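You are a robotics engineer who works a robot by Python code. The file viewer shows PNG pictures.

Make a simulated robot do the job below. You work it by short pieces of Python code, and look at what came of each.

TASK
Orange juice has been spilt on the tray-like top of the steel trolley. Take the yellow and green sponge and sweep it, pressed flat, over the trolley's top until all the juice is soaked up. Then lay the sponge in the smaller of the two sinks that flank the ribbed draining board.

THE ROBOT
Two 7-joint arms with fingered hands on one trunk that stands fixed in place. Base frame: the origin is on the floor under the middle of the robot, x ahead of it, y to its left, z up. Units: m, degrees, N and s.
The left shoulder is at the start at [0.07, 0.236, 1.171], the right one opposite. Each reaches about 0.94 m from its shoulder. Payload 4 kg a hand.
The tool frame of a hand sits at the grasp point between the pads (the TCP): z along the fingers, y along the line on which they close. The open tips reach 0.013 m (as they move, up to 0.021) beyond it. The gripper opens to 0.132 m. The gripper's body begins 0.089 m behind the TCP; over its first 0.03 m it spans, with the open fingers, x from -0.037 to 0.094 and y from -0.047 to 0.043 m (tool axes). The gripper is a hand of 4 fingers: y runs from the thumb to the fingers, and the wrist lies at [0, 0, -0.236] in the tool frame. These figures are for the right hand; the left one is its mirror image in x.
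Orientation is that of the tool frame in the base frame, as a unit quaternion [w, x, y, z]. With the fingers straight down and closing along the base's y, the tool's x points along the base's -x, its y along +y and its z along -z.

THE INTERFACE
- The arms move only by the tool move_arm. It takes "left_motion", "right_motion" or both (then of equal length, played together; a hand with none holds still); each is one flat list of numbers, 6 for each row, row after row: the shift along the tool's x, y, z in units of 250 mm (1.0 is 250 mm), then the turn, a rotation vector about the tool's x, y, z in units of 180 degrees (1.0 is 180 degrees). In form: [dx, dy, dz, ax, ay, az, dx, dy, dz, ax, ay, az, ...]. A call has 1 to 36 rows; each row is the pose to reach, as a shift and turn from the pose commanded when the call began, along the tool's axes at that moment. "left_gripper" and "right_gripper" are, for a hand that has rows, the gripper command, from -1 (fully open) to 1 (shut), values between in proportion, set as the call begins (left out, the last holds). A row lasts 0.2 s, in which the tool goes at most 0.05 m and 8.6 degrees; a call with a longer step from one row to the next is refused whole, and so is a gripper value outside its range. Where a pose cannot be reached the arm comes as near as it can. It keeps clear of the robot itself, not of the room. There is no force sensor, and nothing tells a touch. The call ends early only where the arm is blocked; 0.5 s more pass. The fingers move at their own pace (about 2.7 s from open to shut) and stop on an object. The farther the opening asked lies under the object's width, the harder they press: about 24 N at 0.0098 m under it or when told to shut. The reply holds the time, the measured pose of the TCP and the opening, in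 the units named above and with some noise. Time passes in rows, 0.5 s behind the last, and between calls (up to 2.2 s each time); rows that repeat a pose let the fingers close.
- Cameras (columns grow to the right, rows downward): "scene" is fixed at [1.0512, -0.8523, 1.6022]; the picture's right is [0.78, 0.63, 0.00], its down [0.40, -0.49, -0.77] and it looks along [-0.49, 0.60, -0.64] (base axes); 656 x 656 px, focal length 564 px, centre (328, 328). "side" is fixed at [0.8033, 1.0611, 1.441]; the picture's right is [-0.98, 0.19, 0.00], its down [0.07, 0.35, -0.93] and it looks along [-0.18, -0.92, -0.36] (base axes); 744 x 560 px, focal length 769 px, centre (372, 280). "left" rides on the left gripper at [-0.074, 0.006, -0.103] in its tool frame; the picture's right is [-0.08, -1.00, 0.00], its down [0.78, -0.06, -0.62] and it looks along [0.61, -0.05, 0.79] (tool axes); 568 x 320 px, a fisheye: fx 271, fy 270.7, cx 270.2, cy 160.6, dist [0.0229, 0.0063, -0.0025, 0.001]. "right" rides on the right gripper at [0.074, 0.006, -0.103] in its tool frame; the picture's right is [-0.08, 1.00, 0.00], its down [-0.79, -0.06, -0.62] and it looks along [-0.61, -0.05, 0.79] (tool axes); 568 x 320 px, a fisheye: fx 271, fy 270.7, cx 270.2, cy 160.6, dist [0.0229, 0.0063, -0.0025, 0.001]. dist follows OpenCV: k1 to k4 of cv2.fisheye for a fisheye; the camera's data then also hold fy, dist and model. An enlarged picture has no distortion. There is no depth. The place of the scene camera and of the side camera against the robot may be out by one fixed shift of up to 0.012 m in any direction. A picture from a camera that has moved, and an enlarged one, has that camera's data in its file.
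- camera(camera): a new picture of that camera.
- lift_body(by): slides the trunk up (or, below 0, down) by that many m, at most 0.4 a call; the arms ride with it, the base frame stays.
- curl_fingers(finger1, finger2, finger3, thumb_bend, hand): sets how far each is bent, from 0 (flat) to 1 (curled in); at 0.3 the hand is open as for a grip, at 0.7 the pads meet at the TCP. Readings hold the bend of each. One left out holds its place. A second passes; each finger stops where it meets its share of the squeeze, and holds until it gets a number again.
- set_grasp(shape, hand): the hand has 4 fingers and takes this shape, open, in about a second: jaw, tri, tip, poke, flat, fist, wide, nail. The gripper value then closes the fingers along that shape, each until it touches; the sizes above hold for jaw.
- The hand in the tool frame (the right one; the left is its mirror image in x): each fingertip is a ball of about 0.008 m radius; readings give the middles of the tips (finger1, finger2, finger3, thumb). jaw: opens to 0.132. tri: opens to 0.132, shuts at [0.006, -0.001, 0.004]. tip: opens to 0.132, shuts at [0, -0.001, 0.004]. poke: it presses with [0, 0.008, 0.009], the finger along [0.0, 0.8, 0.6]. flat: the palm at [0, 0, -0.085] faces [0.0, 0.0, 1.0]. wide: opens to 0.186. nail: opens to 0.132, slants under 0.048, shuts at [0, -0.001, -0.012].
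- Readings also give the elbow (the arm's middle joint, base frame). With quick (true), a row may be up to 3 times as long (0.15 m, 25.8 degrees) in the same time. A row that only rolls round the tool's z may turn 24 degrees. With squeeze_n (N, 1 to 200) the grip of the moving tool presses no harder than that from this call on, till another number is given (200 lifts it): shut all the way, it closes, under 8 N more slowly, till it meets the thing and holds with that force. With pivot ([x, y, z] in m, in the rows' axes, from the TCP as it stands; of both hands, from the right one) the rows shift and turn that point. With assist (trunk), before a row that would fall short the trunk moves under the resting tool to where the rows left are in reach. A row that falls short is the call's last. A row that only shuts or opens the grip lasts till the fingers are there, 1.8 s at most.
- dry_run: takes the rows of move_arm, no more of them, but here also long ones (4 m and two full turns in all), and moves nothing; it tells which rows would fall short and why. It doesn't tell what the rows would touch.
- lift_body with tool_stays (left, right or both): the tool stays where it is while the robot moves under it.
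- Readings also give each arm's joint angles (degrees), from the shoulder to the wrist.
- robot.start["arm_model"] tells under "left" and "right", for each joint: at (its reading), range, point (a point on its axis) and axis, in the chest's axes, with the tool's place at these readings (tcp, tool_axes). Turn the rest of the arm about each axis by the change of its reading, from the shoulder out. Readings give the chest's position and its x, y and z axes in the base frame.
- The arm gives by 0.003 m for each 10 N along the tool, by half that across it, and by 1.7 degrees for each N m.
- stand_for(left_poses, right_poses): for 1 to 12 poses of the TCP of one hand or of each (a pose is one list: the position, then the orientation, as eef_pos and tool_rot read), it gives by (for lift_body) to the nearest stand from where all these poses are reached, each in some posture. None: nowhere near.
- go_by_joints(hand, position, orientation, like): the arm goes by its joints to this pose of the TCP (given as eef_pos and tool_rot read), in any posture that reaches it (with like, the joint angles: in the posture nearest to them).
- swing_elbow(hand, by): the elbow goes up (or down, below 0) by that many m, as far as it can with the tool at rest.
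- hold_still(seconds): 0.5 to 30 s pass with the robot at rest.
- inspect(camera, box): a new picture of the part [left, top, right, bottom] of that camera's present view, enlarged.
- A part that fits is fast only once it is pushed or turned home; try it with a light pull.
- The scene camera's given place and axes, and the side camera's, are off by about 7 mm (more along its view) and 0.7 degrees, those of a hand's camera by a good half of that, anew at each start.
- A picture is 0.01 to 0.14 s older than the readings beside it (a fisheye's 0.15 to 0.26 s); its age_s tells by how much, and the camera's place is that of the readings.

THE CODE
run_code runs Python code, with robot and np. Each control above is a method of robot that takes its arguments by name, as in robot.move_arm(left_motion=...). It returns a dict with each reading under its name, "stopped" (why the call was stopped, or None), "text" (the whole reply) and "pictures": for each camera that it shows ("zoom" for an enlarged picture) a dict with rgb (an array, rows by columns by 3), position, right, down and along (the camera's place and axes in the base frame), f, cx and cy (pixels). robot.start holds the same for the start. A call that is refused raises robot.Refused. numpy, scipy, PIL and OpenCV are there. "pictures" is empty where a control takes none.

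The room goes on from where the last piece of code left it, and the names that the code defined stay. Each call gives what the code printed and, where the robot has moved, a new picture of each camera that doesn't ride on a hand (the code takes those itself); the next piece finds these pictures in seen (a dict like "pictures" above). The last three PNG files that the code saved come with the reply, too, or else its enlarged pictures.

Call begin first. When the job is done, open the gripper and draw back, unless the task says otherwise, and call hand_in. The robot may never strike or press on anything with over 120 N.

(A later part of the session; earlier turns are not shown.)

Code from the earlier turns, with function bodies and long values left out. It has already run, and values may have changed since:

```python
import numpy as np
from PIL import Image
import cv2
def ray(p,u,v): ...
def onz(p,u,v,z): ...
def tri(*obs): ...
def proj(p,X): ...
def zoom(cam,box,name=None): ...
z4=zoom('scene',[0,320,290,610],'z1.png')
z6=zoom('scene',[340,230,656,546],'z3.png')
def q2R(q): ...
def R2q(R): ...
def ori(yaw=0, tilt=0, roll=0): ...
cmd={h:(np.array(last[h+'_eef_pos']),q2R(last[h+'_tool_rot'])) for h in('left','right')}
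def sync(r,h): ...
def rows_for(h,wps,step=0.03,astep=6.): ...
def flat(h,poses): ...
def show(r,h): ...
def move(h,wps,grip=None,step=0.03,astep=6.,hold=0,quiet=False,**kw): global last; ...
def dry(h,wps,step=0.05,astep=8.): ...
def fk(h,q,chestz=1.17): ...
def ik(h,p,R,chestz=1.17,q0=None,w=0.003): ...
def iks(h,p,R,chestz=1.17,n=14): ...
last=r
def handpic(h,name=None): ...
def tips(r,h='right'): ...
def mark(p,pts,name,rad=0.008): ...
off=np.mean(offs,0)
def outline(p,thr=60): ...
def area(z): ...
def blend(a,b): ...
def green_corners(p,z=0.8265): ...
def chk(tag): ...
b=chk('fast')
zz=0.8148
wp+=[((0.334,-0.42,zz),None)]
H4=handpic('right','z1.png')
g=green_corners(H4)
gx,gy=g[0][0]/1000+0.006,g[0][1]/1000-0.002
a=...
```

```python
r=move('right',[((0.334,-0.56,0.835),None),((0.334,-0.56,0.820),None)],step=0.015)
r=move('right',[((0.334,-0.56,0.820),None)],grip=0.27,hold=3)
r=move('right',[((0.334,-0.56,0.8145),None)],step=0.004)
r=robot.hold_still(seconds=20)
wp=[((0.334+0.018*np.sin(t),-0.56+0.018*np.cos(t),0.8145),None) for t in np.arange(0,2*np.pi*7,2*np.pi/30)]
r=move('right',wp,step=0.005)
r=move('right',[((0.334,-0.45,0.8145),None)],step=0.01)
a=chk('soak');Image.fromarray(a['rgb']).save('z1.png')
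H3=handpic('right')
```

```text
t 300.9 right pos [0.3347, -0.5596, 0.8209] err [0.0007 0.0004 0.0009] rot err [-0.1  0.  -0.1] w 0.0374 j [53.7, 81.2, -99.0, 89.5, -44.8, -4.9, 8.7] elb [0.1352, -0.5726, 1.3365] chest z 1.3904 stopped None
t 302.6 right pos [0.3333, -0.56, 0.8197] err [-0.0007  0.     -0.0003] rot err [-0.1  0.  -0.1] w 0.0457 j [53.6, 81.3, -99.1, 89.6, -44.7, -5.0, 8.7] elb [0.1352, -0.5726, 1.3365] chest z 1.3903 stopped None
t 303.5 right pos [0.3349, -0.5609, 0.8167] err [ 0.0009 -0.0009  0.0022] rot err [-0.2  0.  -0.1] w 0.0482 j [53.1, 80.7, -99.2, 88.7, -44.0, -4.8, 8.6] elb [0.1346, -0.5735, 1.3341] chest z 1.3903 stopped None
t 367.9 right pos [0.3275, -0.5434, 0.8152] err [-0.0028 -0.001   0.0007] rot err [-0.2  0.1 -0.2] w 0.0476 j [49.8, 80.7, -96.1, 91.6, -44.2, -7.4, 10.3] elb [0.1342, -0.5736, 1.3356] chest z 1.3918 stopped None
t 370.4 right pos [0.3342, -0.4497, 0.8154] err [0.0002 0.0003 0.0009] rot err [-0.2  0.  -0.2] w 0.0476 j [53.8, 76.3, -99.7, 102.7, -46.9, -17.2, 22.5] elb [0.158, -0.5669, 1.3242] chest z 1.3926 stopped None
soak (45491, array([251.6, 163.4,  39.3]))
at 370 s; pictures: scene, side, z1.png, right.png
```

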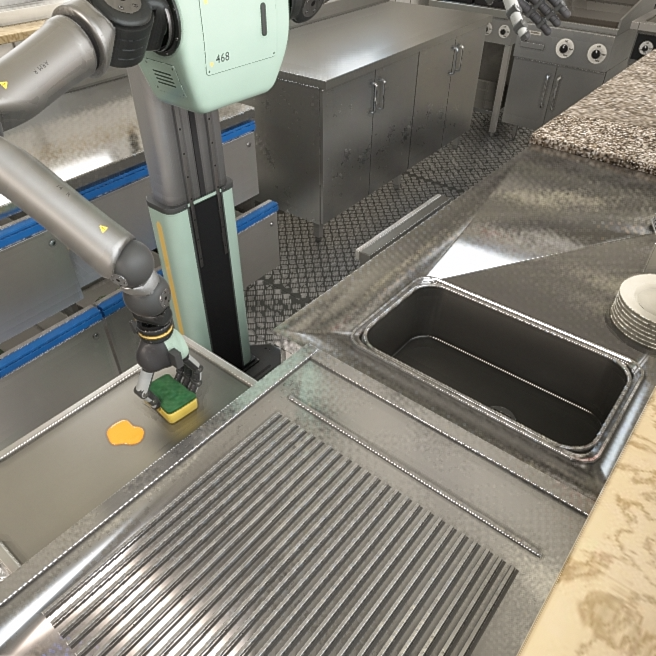

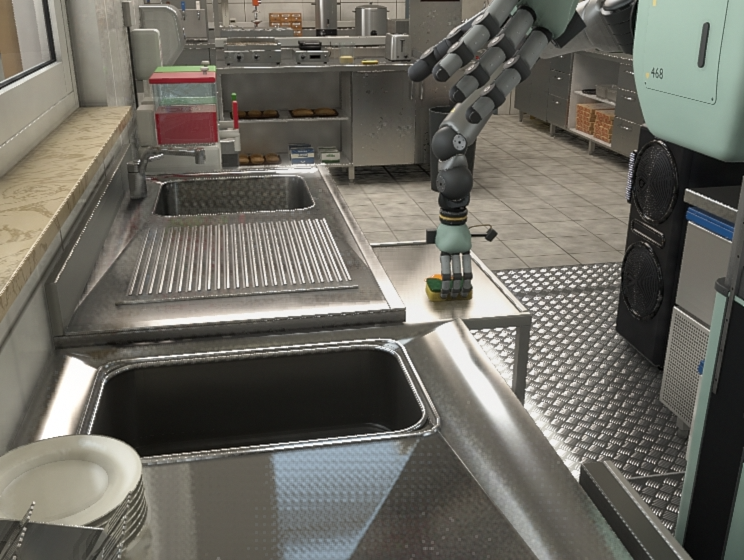

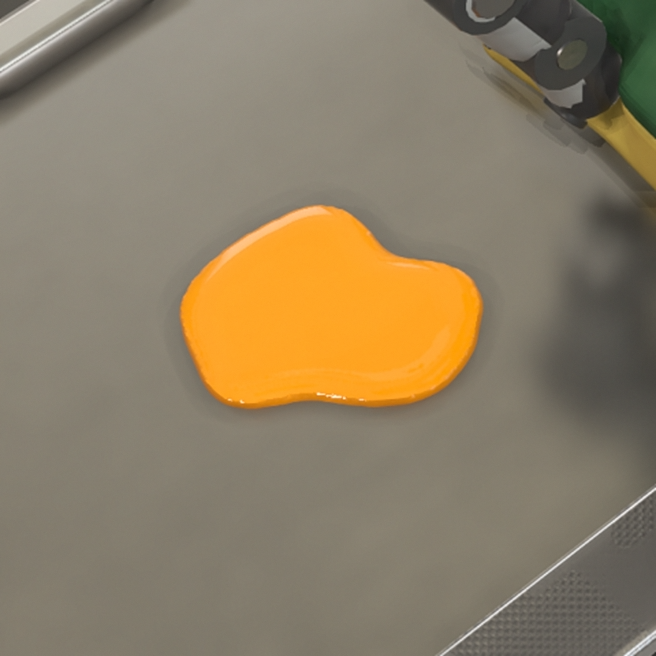

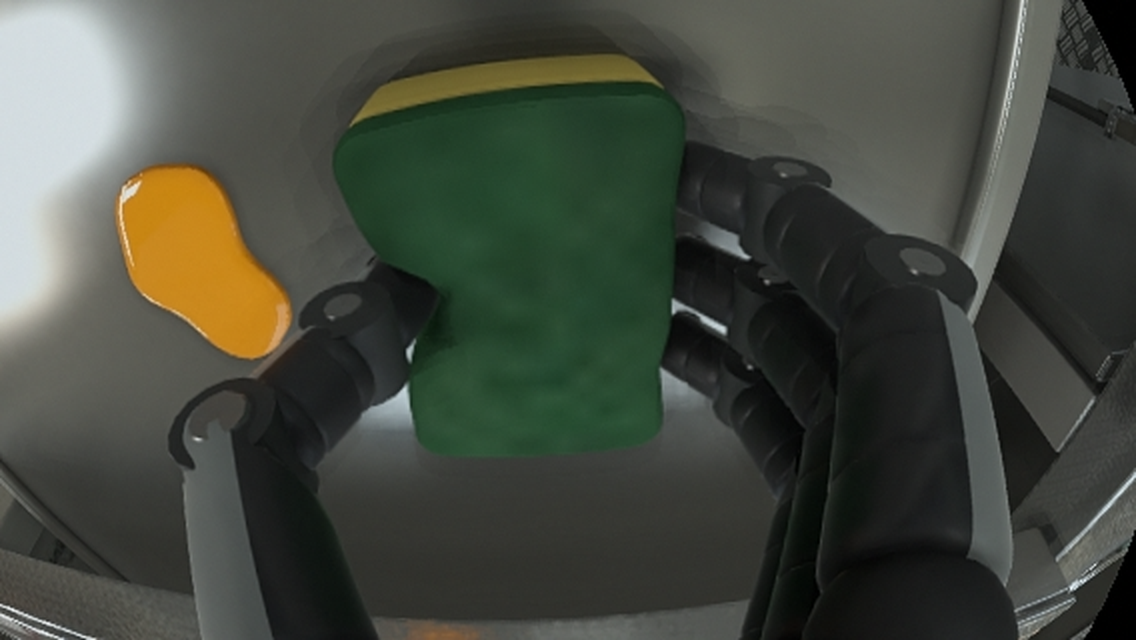

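```python
r=move('right',[((0.334,-0.45,0.8145),None)],grip=0.34,hold=2)
r=move('right',[((0.334,-0.45,0.86),None),((0.38,-0.36,1.0),None)],step=0.02)
z4b=zoom('scene',[0,320,290,610])
def chroma(p):
    a=cv2.GaussianBlur(p['rgb'].astype(np.float32),(0,0),1.5);c=(a[...,0]-a[...,2])/(a.sum(2)/3+1);return np.clip((c-0.05)/0.3*255,0,255).astype(np.uint8)
Image.fromarray(np.hstack([chroma(z4),chroma(z4b)])).save('z1.png')
def ony(p,u,v,y):
    o,d=ray(p,u,v);return o+d*(y-o[1])/d[1]
for y in (0.11,0.12,0.13): print(y,ony(z6,190,221,y).round(3),ony(z6,500,366,y).round(3))
print('drain',ony(z6,335,388,0.005).round(3))
for z in (0.85,0.86):
    print(z,[onz(z6,u,v,z).round(3)[:2] for u,v in [(90,162),(400,203),(575,375),(250,355)]])
r=move('left',[((0.62,0.30,1.30),ori(0,38))])
L1=handpic('left')
```

```text
t 371.7 right pos [0.3342, -0.4492, 0.8154] err [0.0002 0.0008 0.0009] rot err [-0.1  0.  -0.2] w 0.043 j [53.8, 76.3, -99.7, 102.7, -46.9, -17.2, 22.5] elb [0.16, -0.5645, 1.3232] chest z 1.3926 stopped None
t 374.5 right pos [0.3798, -0.3595, 1.002] err [-0.0002  0.0005  0.002 ] rot err [-0.1  0.1  0.1] w 0.0443 j [74.7, 74.8, -87.7, 124.9, -82.0, -10.5, 51.3] elb [0.1858, -0.5625, 1.36] chest z 1.39 stopped None
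0.11 [0.592 0.11  0.723] [0.953 0.11  0.724]
0.12 [0.587 0.12  0.714] [0.952 0.12  0.715]
0.13 [0.582 0.13  0.705] [0.951 0.13  0.706]
drain [0.83  0.005 0.696]
0.85 [array([ 0.526, -0.012]), array([0.809, 0.13 ]), array([1.021, 0.003]), array([ 0.793, -0.152])]
0.86 [array([ 0.533, -0.023]), array([0.812, 0.117]), array([ 1.022, -0.009]), array([ 0.796, -0.162])]
t 375.6 left pos [0.6181, 0.3013, 1.3026] err [-0.0019  0.0013  0.0026] rot err [ 0.3 -0.3  0.2] w 0.1318 j [139.4, 55.3, -122.8, 115.2, -66.2, -4.2, -122.7] elb [0.2273, 0.5043, 1.5462] chest z 1.3904 stopped None
at 376 s; pictures: scene, side, z1.png, left.png
```

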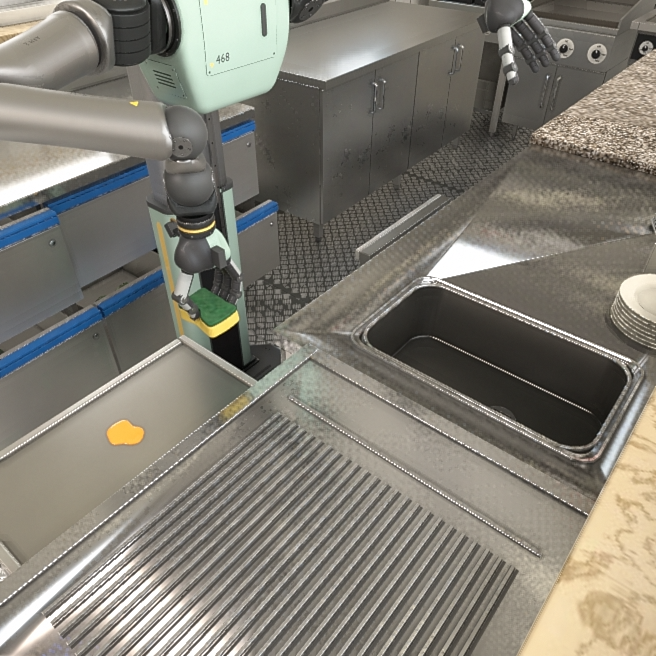

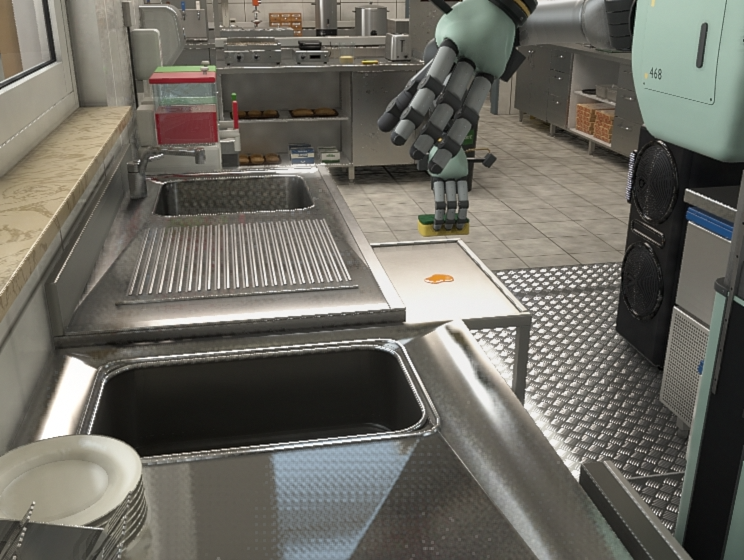

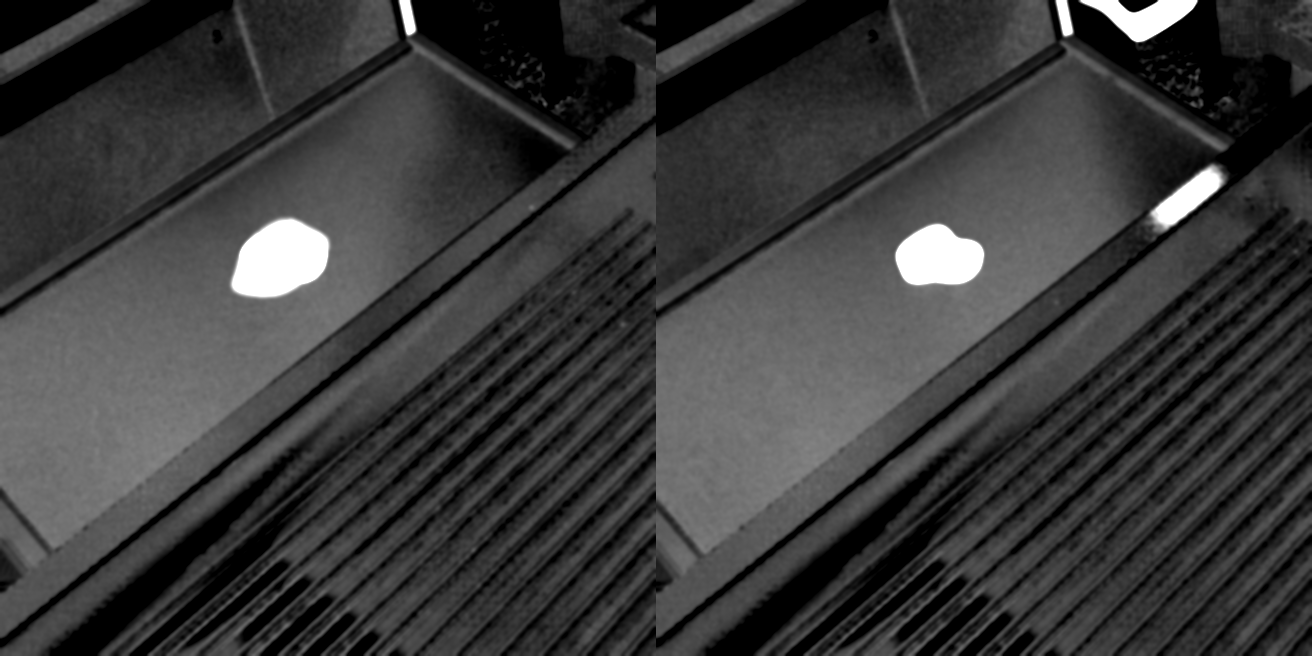

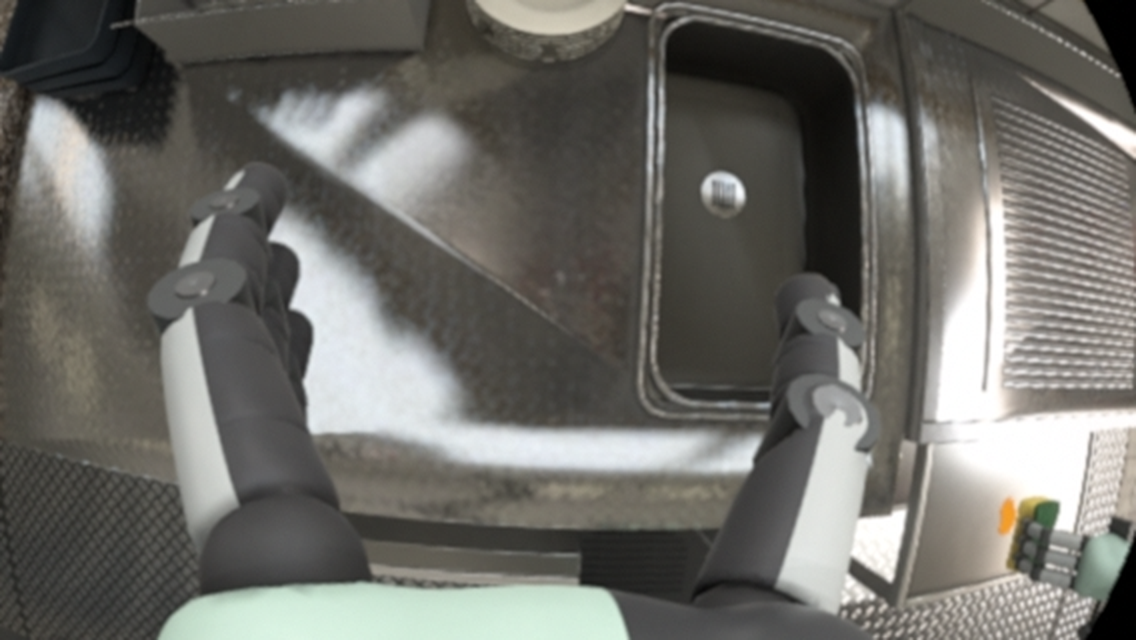

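```python
print('drain',tri((L1,362,96.5),(z6,333,390)))
for z in (0.85,):
    print([onz(L1,u/2,v/2,z).round(3)[:2] for u,v in [(657,230),(862,220),(715,400),(760,35)]])
print('floor edge',[onz(L1,u/2,v/2,0.70).round(3)[:2] for u,v in [(715,386),(803,200),(730,82)]])
def sim(path,q):
    for p,R,cz in path:
        q,e,pts=ik('right',np.array(p),R,cz,q,w=0.01);print(p,cz,q.round(0),round(e,4),'elb',pts[3].round(2),'j5',pts[4].round(2))
q0=np.array(last['right_joint angles'])
sim([((0.45,-0.3,1.0),ori(0,5),1.39),((0.6,-0.15,0.98),ori(5,10),1.3),((0.68,0.0,0.95),ori(10,10),1.2),((0.68,0.0,0.85),ori(10,5),1.12),((0.68,0.0,0.73),ori(10,0),1.05),((0.68,-0.01,0.73),ori(10,0),1.0),((0.66,-0.02,0.73),ori(25,0),1.05)],q0)
```

```text
drain (array([0.8246, 0.0154, 0.6799]), [0.0013, 0.0013])
[array([0.724, 0.16 ]), array([ 0.768, -0.112]), array([0.539, 0.079]), array([0.995, 0.028])]
floor edge [array([0.54 , 0.022]), array([ 0.825, -0.109]), array([0.997, 0.011])]
(0.45, -0.3, 1.0) 1.39 [  97.   59. -115.  119.  -69.  -10.   57.] 0.0001 elb [ 0.27 -0.52  1.4 ] j5 [ 0.43 -0.31  1.31]
(0.6, -0.15, 0.98) 1.3 [ 106.   27. -118.   94.  -64.    5.   61.] 0.0 elb [ 0.38 -0.37  1.38] j5 [ 0.54 -0.15  1.29]
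(0.68, 0.0, 0.95) 1.2 [ 109.   -3. -121.   57.  -65.   26.   54.] 0.0002 elb [ 0.4  -0.19  1.3 ] j5 [0.6  0.01 1.25]
(0.68, 0.0, 0.85) 1.12 [ 107.   -9. -128.   47.  -65.   36.   50.] 0.0003 elb [ 0.4  -0.16  1.2 ] j5 [0.61 0.02 1.15]
(0.68, 0.0, 0.73) 1.05 [ 101.  -16. -143.   37.  -57.   50.   53.] 0.0007 elb [ 0.4  -0.12  1.09] j5 [0.63 0.03 1.02]
(0.68, -0.01, 0.73) 1.0 [ 107.  -14. -142.   41.  -59.   52.   52.] 0.0006 elb [ 0.39 -0.13  1.08] j5 [0.62 0.02 1.01]
(0.66, -0.02, 0.73) 1.05 [ 102.   -7. -129.   48.  -66.   36.   34.] 0.0003 elb [ 0.41 -0.17  1.1 ] j5 [0.62 0.   1.03]
at 376 s; pictures: none, as the robot has not moved
```

```python
r=move('left',[((0.60,0.40,1.36),ori(0,50))])
wp=[((0.48,-0.30,1.02),ori(3,8)),((0.58,-0.17,1.0),ori(8,10))]
d=dry('right',wp)
if 'every row' in d['text']:
    r=move('right',wp,step=0.025)
    r=robot.lift_body(by=-0.22,tool_stays='both');show(r,'right');show(r,'left')
    wp=[((0.67,-0.01,0.96),ori(15,8)),((0.68,0.0,0.87),ori(15,3))]
    d=dry('right',wp)
    if 'every row' in d['text']:
        r=move('right',wp,step=0.02)
        H5=handpic('right')
```

```text
t 376.9 left pos [0.5975, 0.4047, 1.3628] err [-0.0025  0.0047  0.0028] rot err [-0.4 -0.1 -0. ] w 0.1318 j [147.9, 76.2, -120.1, 117.4, -68.8, -8.3, -140.7] elb [0.1416, 0.5646, 1.4729] chest z 1.3903 stopped None
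7 every row is in reach
right fingertips at the last pose, as now bent (base frame): [[0.554, -0.143, 0.99], [0.576, -0.139, 0.994], [0.599, -0.136, 0.999], [0.585, -0.202, 0.996]]
t 379.9 right pos [0.5803, -0.1691, 1.0009] err [0.0003 0.0009 0.0009] rot err [ 0.1  0.  -0.2] w 0.0443 j [85.5, 34.8, -98.6, 94.0, -72.5, -12.4, 50.2] elb [0.3711, -0.4082, 1.367] chest z 1.3968 stopped None
t 383.9 right pos [0.5808, -0.1686, 1.0012] err [0.0008 0.0014 0.0012] rot err [ 0.  -0.  -0.2] w 0.0443 j [114.5, 33.8, -101.5, 97.9, -83.7, 12.0, 55.9] elb [0.3484, -0.4026, 1.2972] chest z 1.1769 stopped None
t 383.9 left pos [0.5975, 0.405, 1.3634] err [-0.0025  0.005   0.0034] rot err [ 0.  -0.2 -0.1] w 0.1318 j [157.6, 55.3, -110.9, 87.7, -83.9, 10.1, -149.0] elb [0.1655, 0.5046, 1.3781] chest z 1.1769 stopped None
6 every row is in reach
right fingertips at the last pose, as now bent (base frame): [[0.651, 0.023, 0.864], [0.673, 0.03, 0.865], [0.695, 0.036, 0.867], [0.689, -0.031, 0.867]]
t 388.0 right pos [0.681, 0.002, 0.8705] err [0.001  0.002  0.0005] rot err [0.1 0.  0.1] w 0.0443 j [101.7, -10.8, -128.5, 41.1, -66.9, 35.8, 41.6] elb [0.4033, -0.1476, 1.2271] chest z 1.1773 stopped None
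at 388 s; pictures: scene, side, right.png
```

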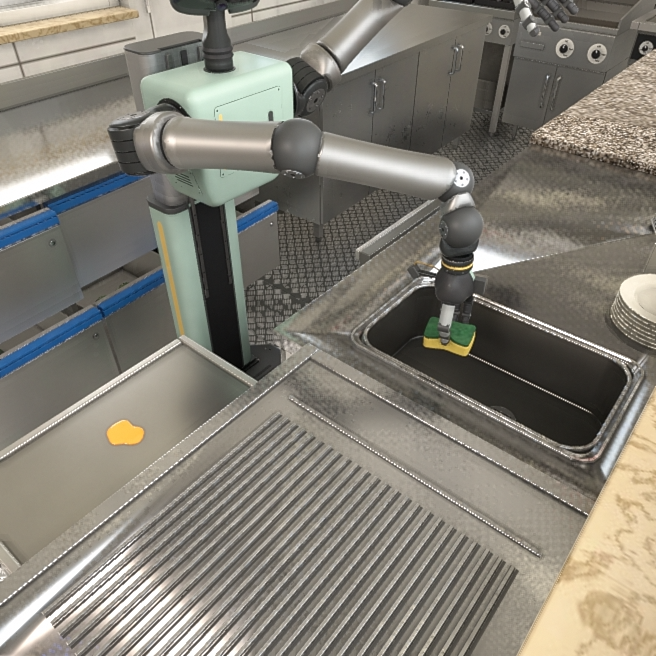

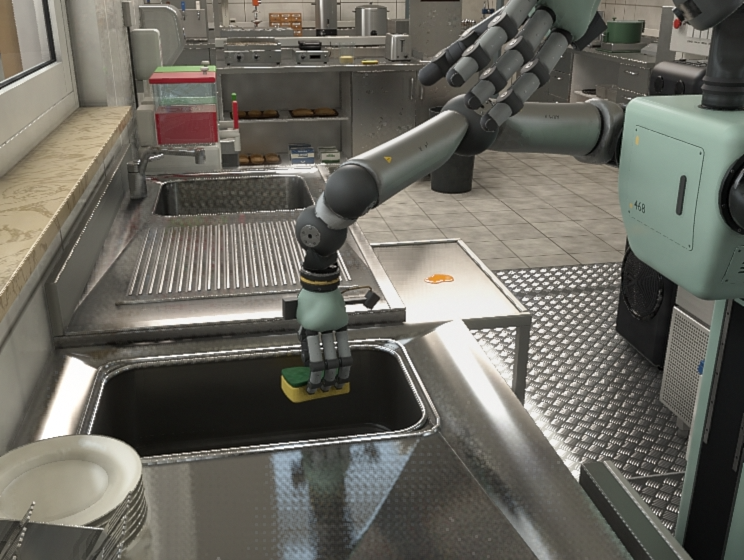

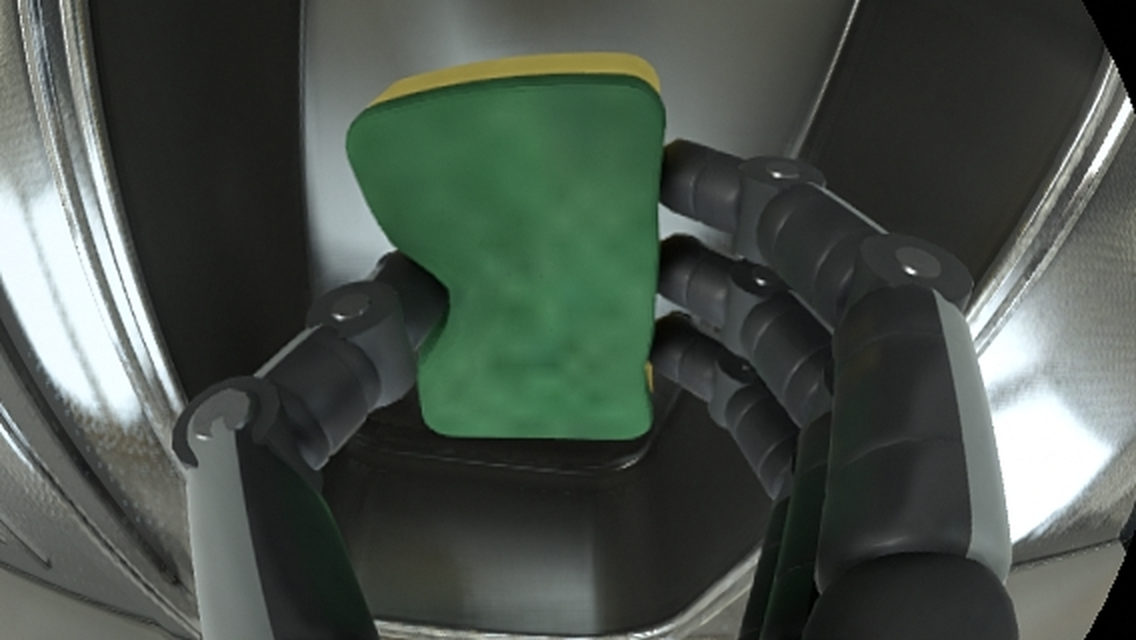

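```python
wp=[((0.675,-0.005,0.83),ori(15,3))]
d=dry('right',wp)
if 'every row' in d['text']: r=move('right',wp,step=0.015)
ims=[]
p0=cmd['right'][0]
for g in (0.55,0.72,0.8):
    r=move('right',[(p0,None)],grip=g,squeeze_n=20,hold=4)
    ims.append(zoom('side',[260,350,390,445])['rgb'])
r=robot.hold_still(seconds=2)
ims.append(zoom('side',[260,350,390,445])['rgb'])
Image.fromarray(np.vstack([np.hstack(ims[:2]),np.hstack(ims[2:])])).resize((1116,840)).save('z1.png')
H5=handpic('right')
L2=handpic('left')
```

```text
1 every row is in reach
right fingertips at the last pose, as now bent (base frame): [[0.646, 0.018, 0.824], [0.668, 0.025, 0.825], [0.69, 0.031, 0.827], [0.684, -0.036, 0.827]]
t 389.1 right pos [0.6747, -0.0052, 0.8292] err [-0.0003 -0.0002 -0.0008] rot err [0.1 0.  0.1] w 0.0443 j [98.2, -8.5, -126.9, 44.1, -64.6, 30.3, 43.0] elb [0.4096, -0.157, 1.2065] chest z 1.1773 stopped None
t 390.8 right pos [0.6749, -0.0053, 0.8294] err [-0.0001 -0.0003 -0.0006] rot err [0.1 0.  0.1] w 0.0317 j [98.2, -8.5, -126.9, 44.1, -64.6, 30.4, 43.0] elb [0.4096, -0.157, 1.2065] chest z 1.1773 stopped None
t 392.5 right pos [0.6749, -0.0053, 0.8294] err [-0.0001 -0.0003 -0.0006] rot err [0.1 0.  0.1] w 0.0205 j [98.2, -8.5, -126.9, 44.1, -64.6, 30.4, 43.0] elb [0.4096, -0.157, 1.2065] chest z 1.1773 stopped None
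t 394.0 right pos [0.6749, -0.0053, 0.8295] err [-0.0001 -0.0003 -0.0005] rot err [0.1 0.  0.1] w 0.0135 j [98.2, -8.5, -126.9, 44.1, -64.6, 30.4, 43.0] elb [0.4096, -0.157, 1.2065] chest z 1.1773 stopped None
at 396 s; pictures: scene, side, z1.png, right.png, left.png
```

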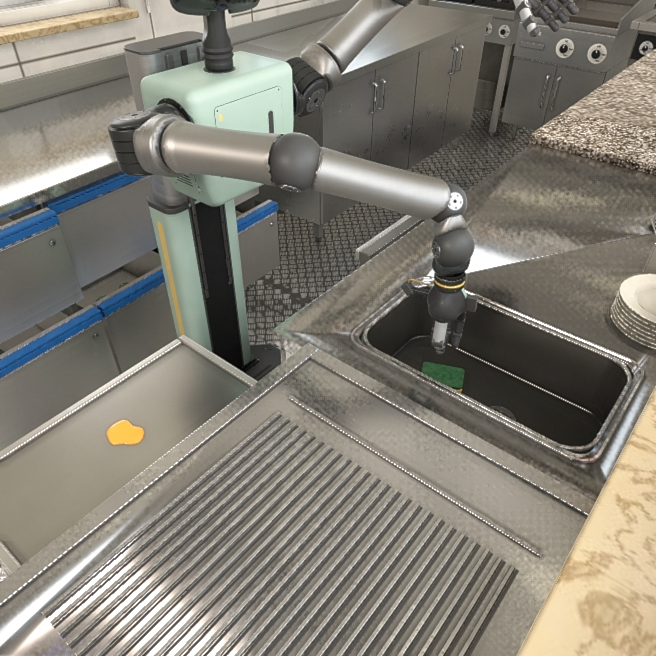

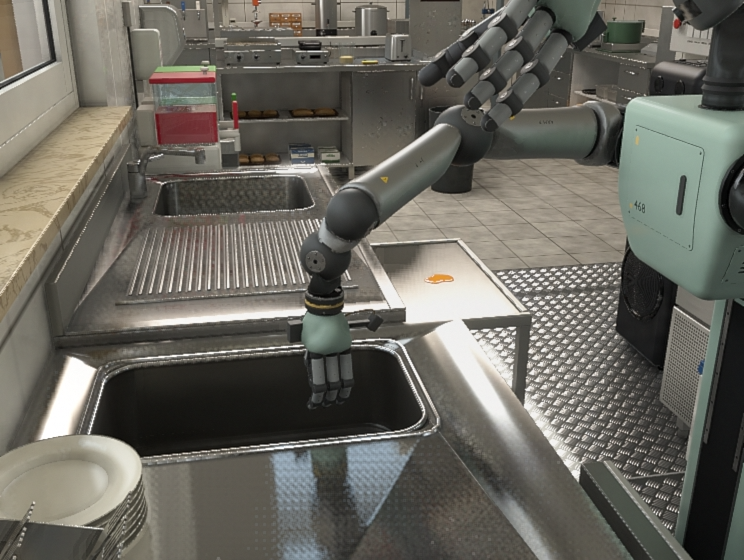

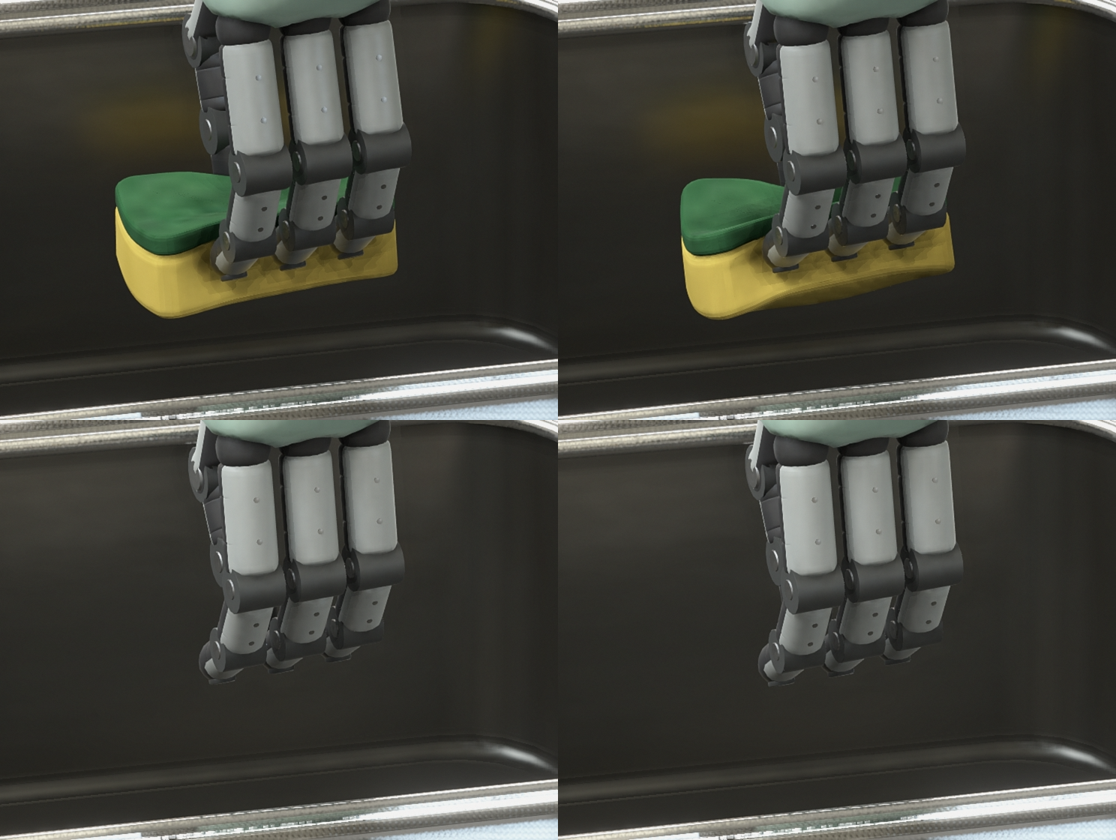

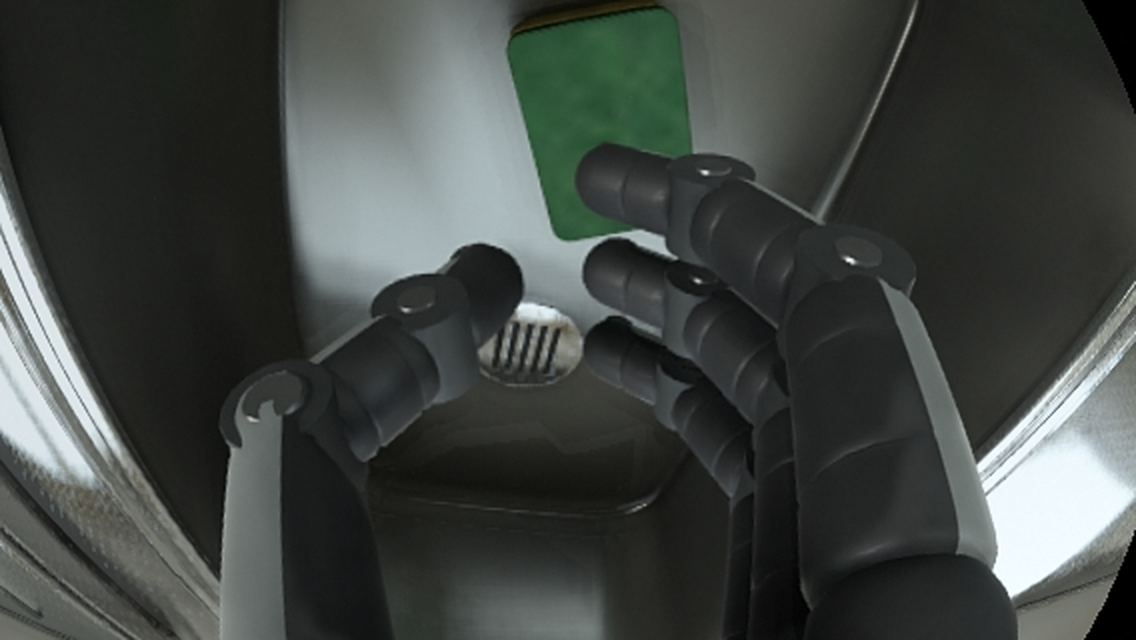

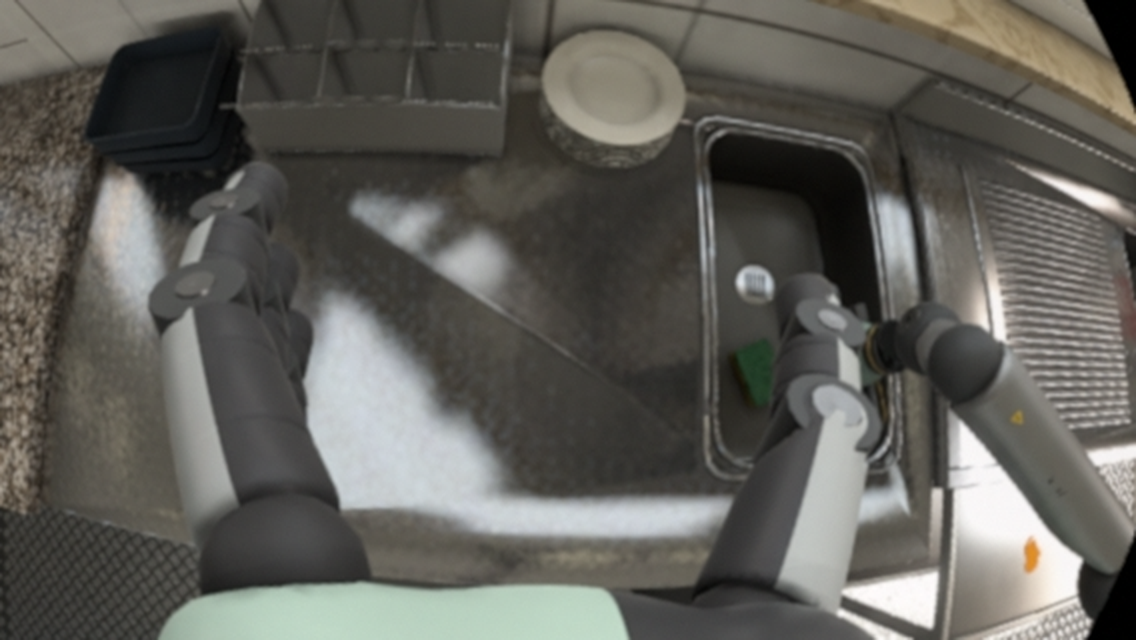

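```python
p0=cmd['right'][0]
r=move('right',[(p0,None)],grip=-0.45,hold=6)
H5=handpic('right')
zs=zoom('scene',[400,330,490,420],'z1.png')
for z in (0.70,0.71,0.72,0.73): print(z,green_corners(H5,z))
```

```text
t 399.2 right pos [0.6749, -0.0053, 0.8295] err [-0.0001 -0.0003 -0.0005] rot err [0.1 0.  0.1] w 0.0946 j [98.2, -8.5, -126.9, 44.1, -64.6, 30.4, 43.0] elb [0.4096, -0.157, 1.2065] chest z 1.1773 stopped None
0.7 ((675.1170043945312, 27.203105926513672), (104.49748992919922, 71.76869201660156), 23.293489456176758)
0.71 ((671.5795288085938, 25.12958526611328), (99.87773132324219, 68.59590911865234), 23.293519973754883)
0.72 ((668.0421752929688, 23.05605697631836), (95.258056640625, 65.42311096191406), 23.293519973754883)
0.73 ((664.504638671875, 20.982532501220703), (90.6383285522461, 62.25032424926758), 23.293550491333008)
at 399 s; pictures: scene, side, right.png, z1.png
```

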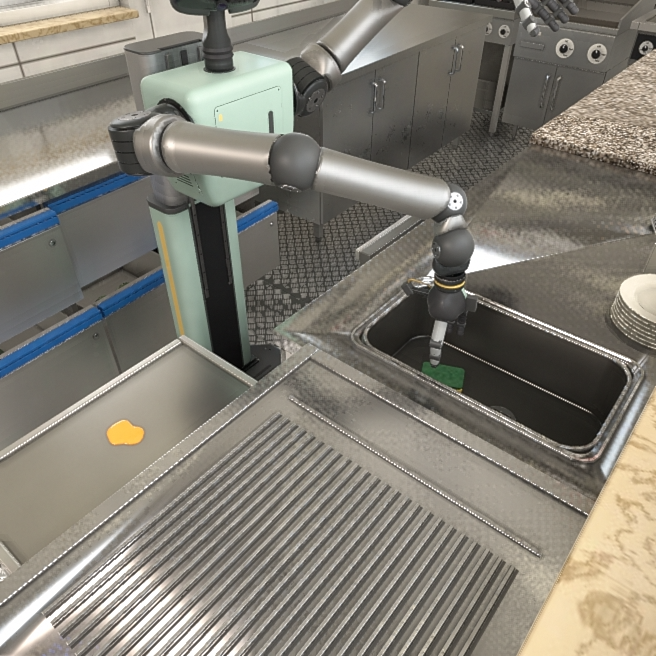

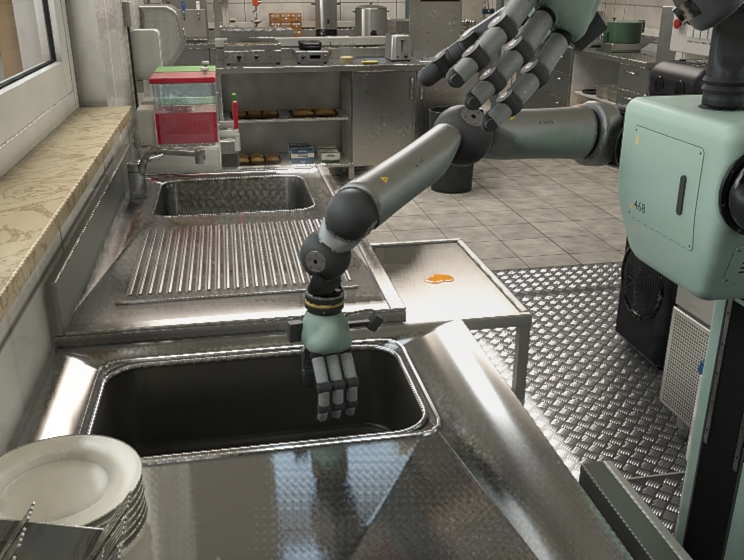

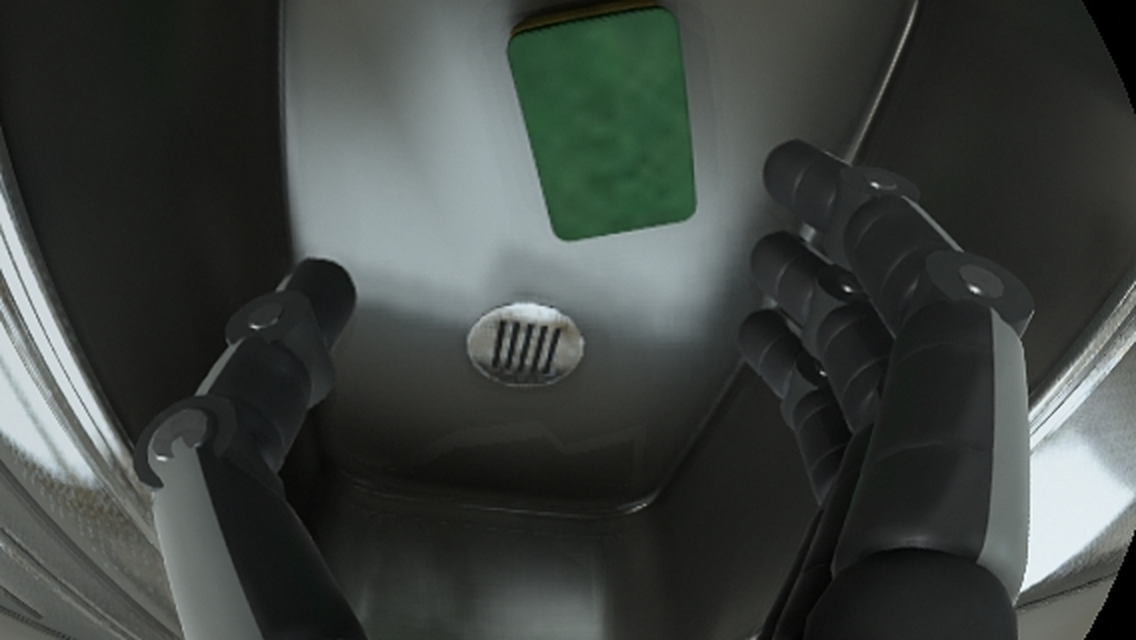

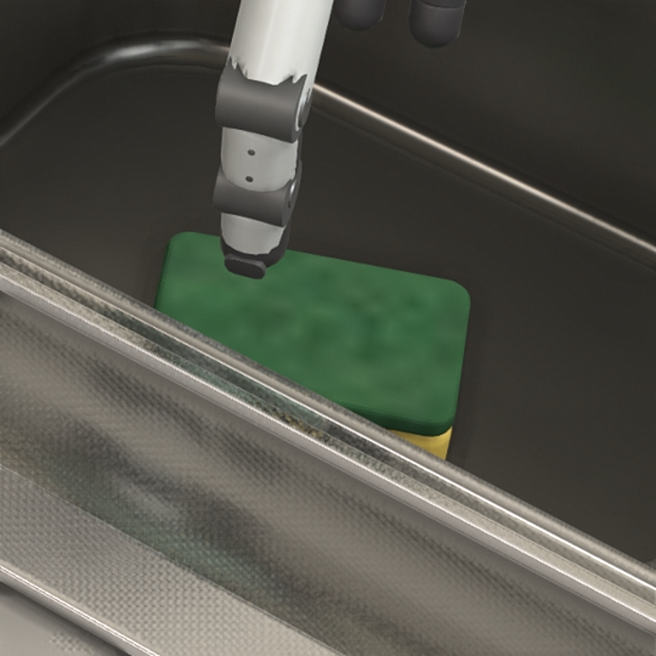

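```python
for z in (0.715,0.722,0.73):
    C=np.array([onz(zs,u,v,z)+off for u,v in [(170,229),(473,283),(455,418)]]);print(z,((C[0]+C[2])/2).round(4),np.linalg.norm(C[1]-C[0]).round(4),np.linalg.norm(C[2]-C[1]).round(4))
r=robot.lift_body(by=-0.11,tool_stays='right');show(r,'right');sync(r,'left');print(r['left_eef_pos'])
wp=[((0.672,0.022,0.80),ori(23,2)),((0.672,0.023,0.76),ori(23,2))]
d=dry('right',wp+[((0.672,0.023,0.715),ori(23,2))])
if 'every row' in d['text']:
    r=move('right',wp,step=0.012,astep=4)
    H5=handpic('right')
    for z in (0.715,0.722,0.73): print(z,green_corners(H5,z))
    zs=zoom('scene',[380,290,510,420]);mark(zs,tips(r)-off,'z1.png')
```

```text
0.715 [0.6735 0.0272 0.7156] 0.0948 0.0612
0.722 [0.6765 0.0203 0.7226] 0.094 0.0607
0.73 [0.6798 0.0124 0.7306] 0.0932 0.0601
t 401.6 right pos [0.6755, -0.0041, 0.8315] err [0.0005 0.0009 0.0015] rot err [0.1 0.  0.1] w 0.0946 j [109.3, -9.0, -127.1, 45.4, -70.9, 39.4, 40.9] elb [0.3963, -0.1567, 1.165] chest z 1.0687 stopped None
[0.5974, 0.4042, 1.2538]
4 every row is in reach
right fingertips at the last pose, as now bent (base frame): [[0.63, 0.065, 0.709], [0.651, 0.074, 0.709], [0.672, 0.083, 0.71], [0.695, -0.029, 0.711]]
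t 403.6 right pos [0.6709, 0.0232, 0.7582] err [-0.0011  0.0002 -0.0018] rot err [-0.2 -0.   0.1] w 0.0946 j [101.8, -14.6, -132.0, 39.3, -65.3, 39.9, 36.5] elb [0.3962, -0.1289, 1.1159] chest z 1.0686 stopped None
0.715 ((672.9973754882812, 23.989116668701172), (100.975830078125, 68.5374984741211), 23.31686019897461)
0.722 ((669.3263549804688, 22.777355194091797), (96.03987121582031, 65.18721008300781), 23.316835403442383)
0.73 ((665.1309814453125, 21.392467498779297), (90.39881134033203, 61.35831069946289), 23.316862106323242)
at 404 s; pictures: scene, side, right.png, z1.png
```

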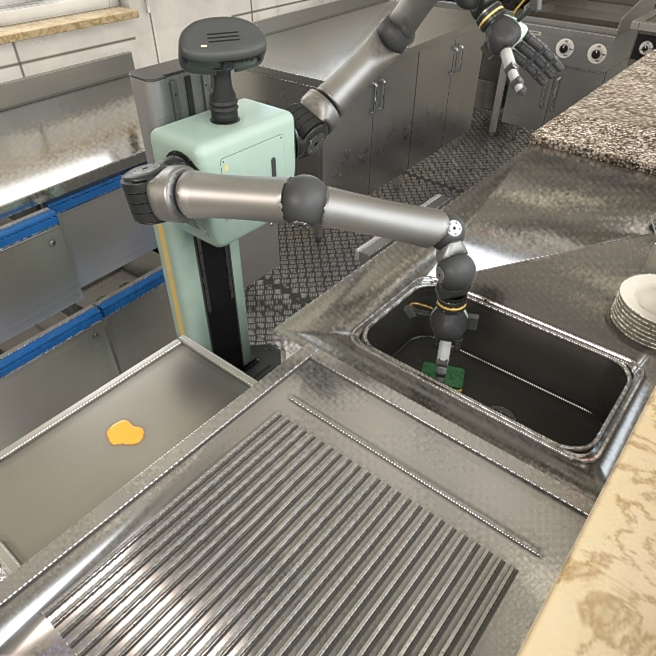

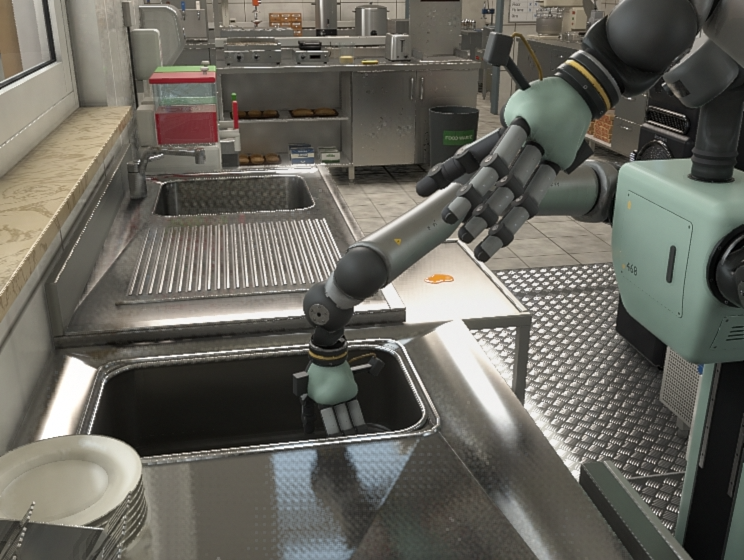

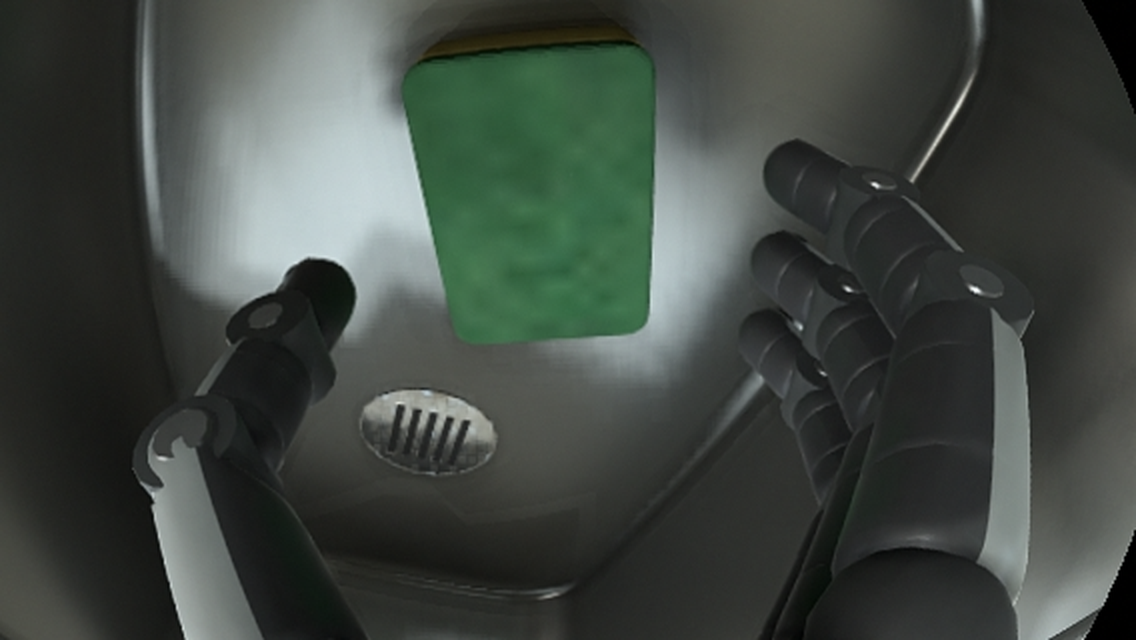

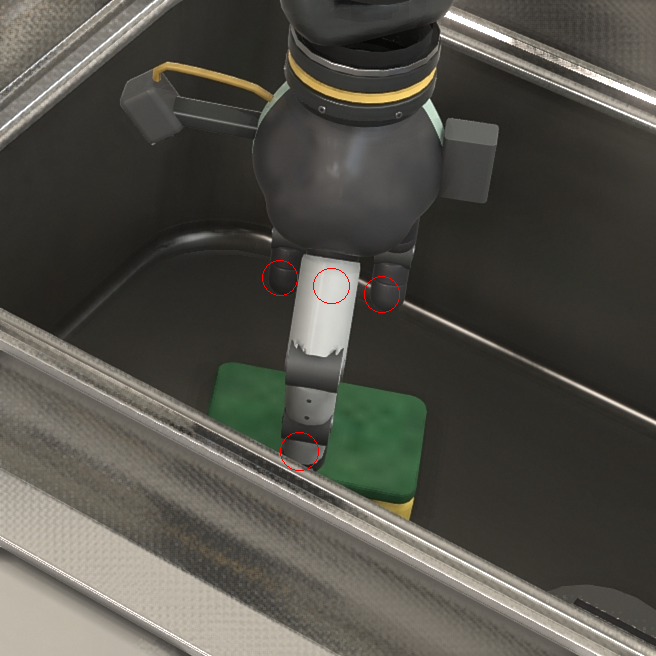

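```python
r=move('right',[((0.674,0.0235,0.719),ori(23,1))],step=0.008,hold=1)
H5=handpic('right','z1.png');print(green_corners(H5,0.724))
r=move('right',[((0.674,0.0235,0.719),None)],grip=0.33,squeeze_n=10,hold=7)
r=move('right',[((0.674,0.02,0.76),None)],step=0.01)
H5=handpic('right')
```

```text
t 405.1 right pos [0.6755, 0.0249, 0.7181] err [ 0.0015  0.0014 -0.0009] rot err [-0.2  0.1 -0. ] w 0.0946 j [95.9, -18.6, -139.1, 31.0, -62.1, 44.8, 36.3] elb [0.3938, -0.1084, 1.0803] chest z 1.0686 stopped None
((667.7659912109375, 22.48391342163086), (94.1809310913086, 64.04033660888672), 23.402435302734375)
t 408.0 right pos [0.6753, 0.0245, 0.7185] err [ 0.0013  0.001  -0.0005] rot err [-0.2  0.1 -0. ] w 0.0446 j [95.9, -18.6, -139.1, 31.1, -62.2, 44.8, 36.3] elb [0.3938, -0.1084, 1.0803] chest z 1.0686 stopped None
t 409.5 right pos [0.674, 0.0208, 0.7596] err [ 0.      0.0008 -0.0004] rot err [-0.2  0.1 -0. ] w 0.0447 j [100.9, -16.9, -136.1, 34.7, -65.6, 45.0, 34.9] elb [0.3933, -0.1146, 1.1079] chest z 1.0686 stopped None
at 410 s; pictures: scene, side, z1.png, right.png
```

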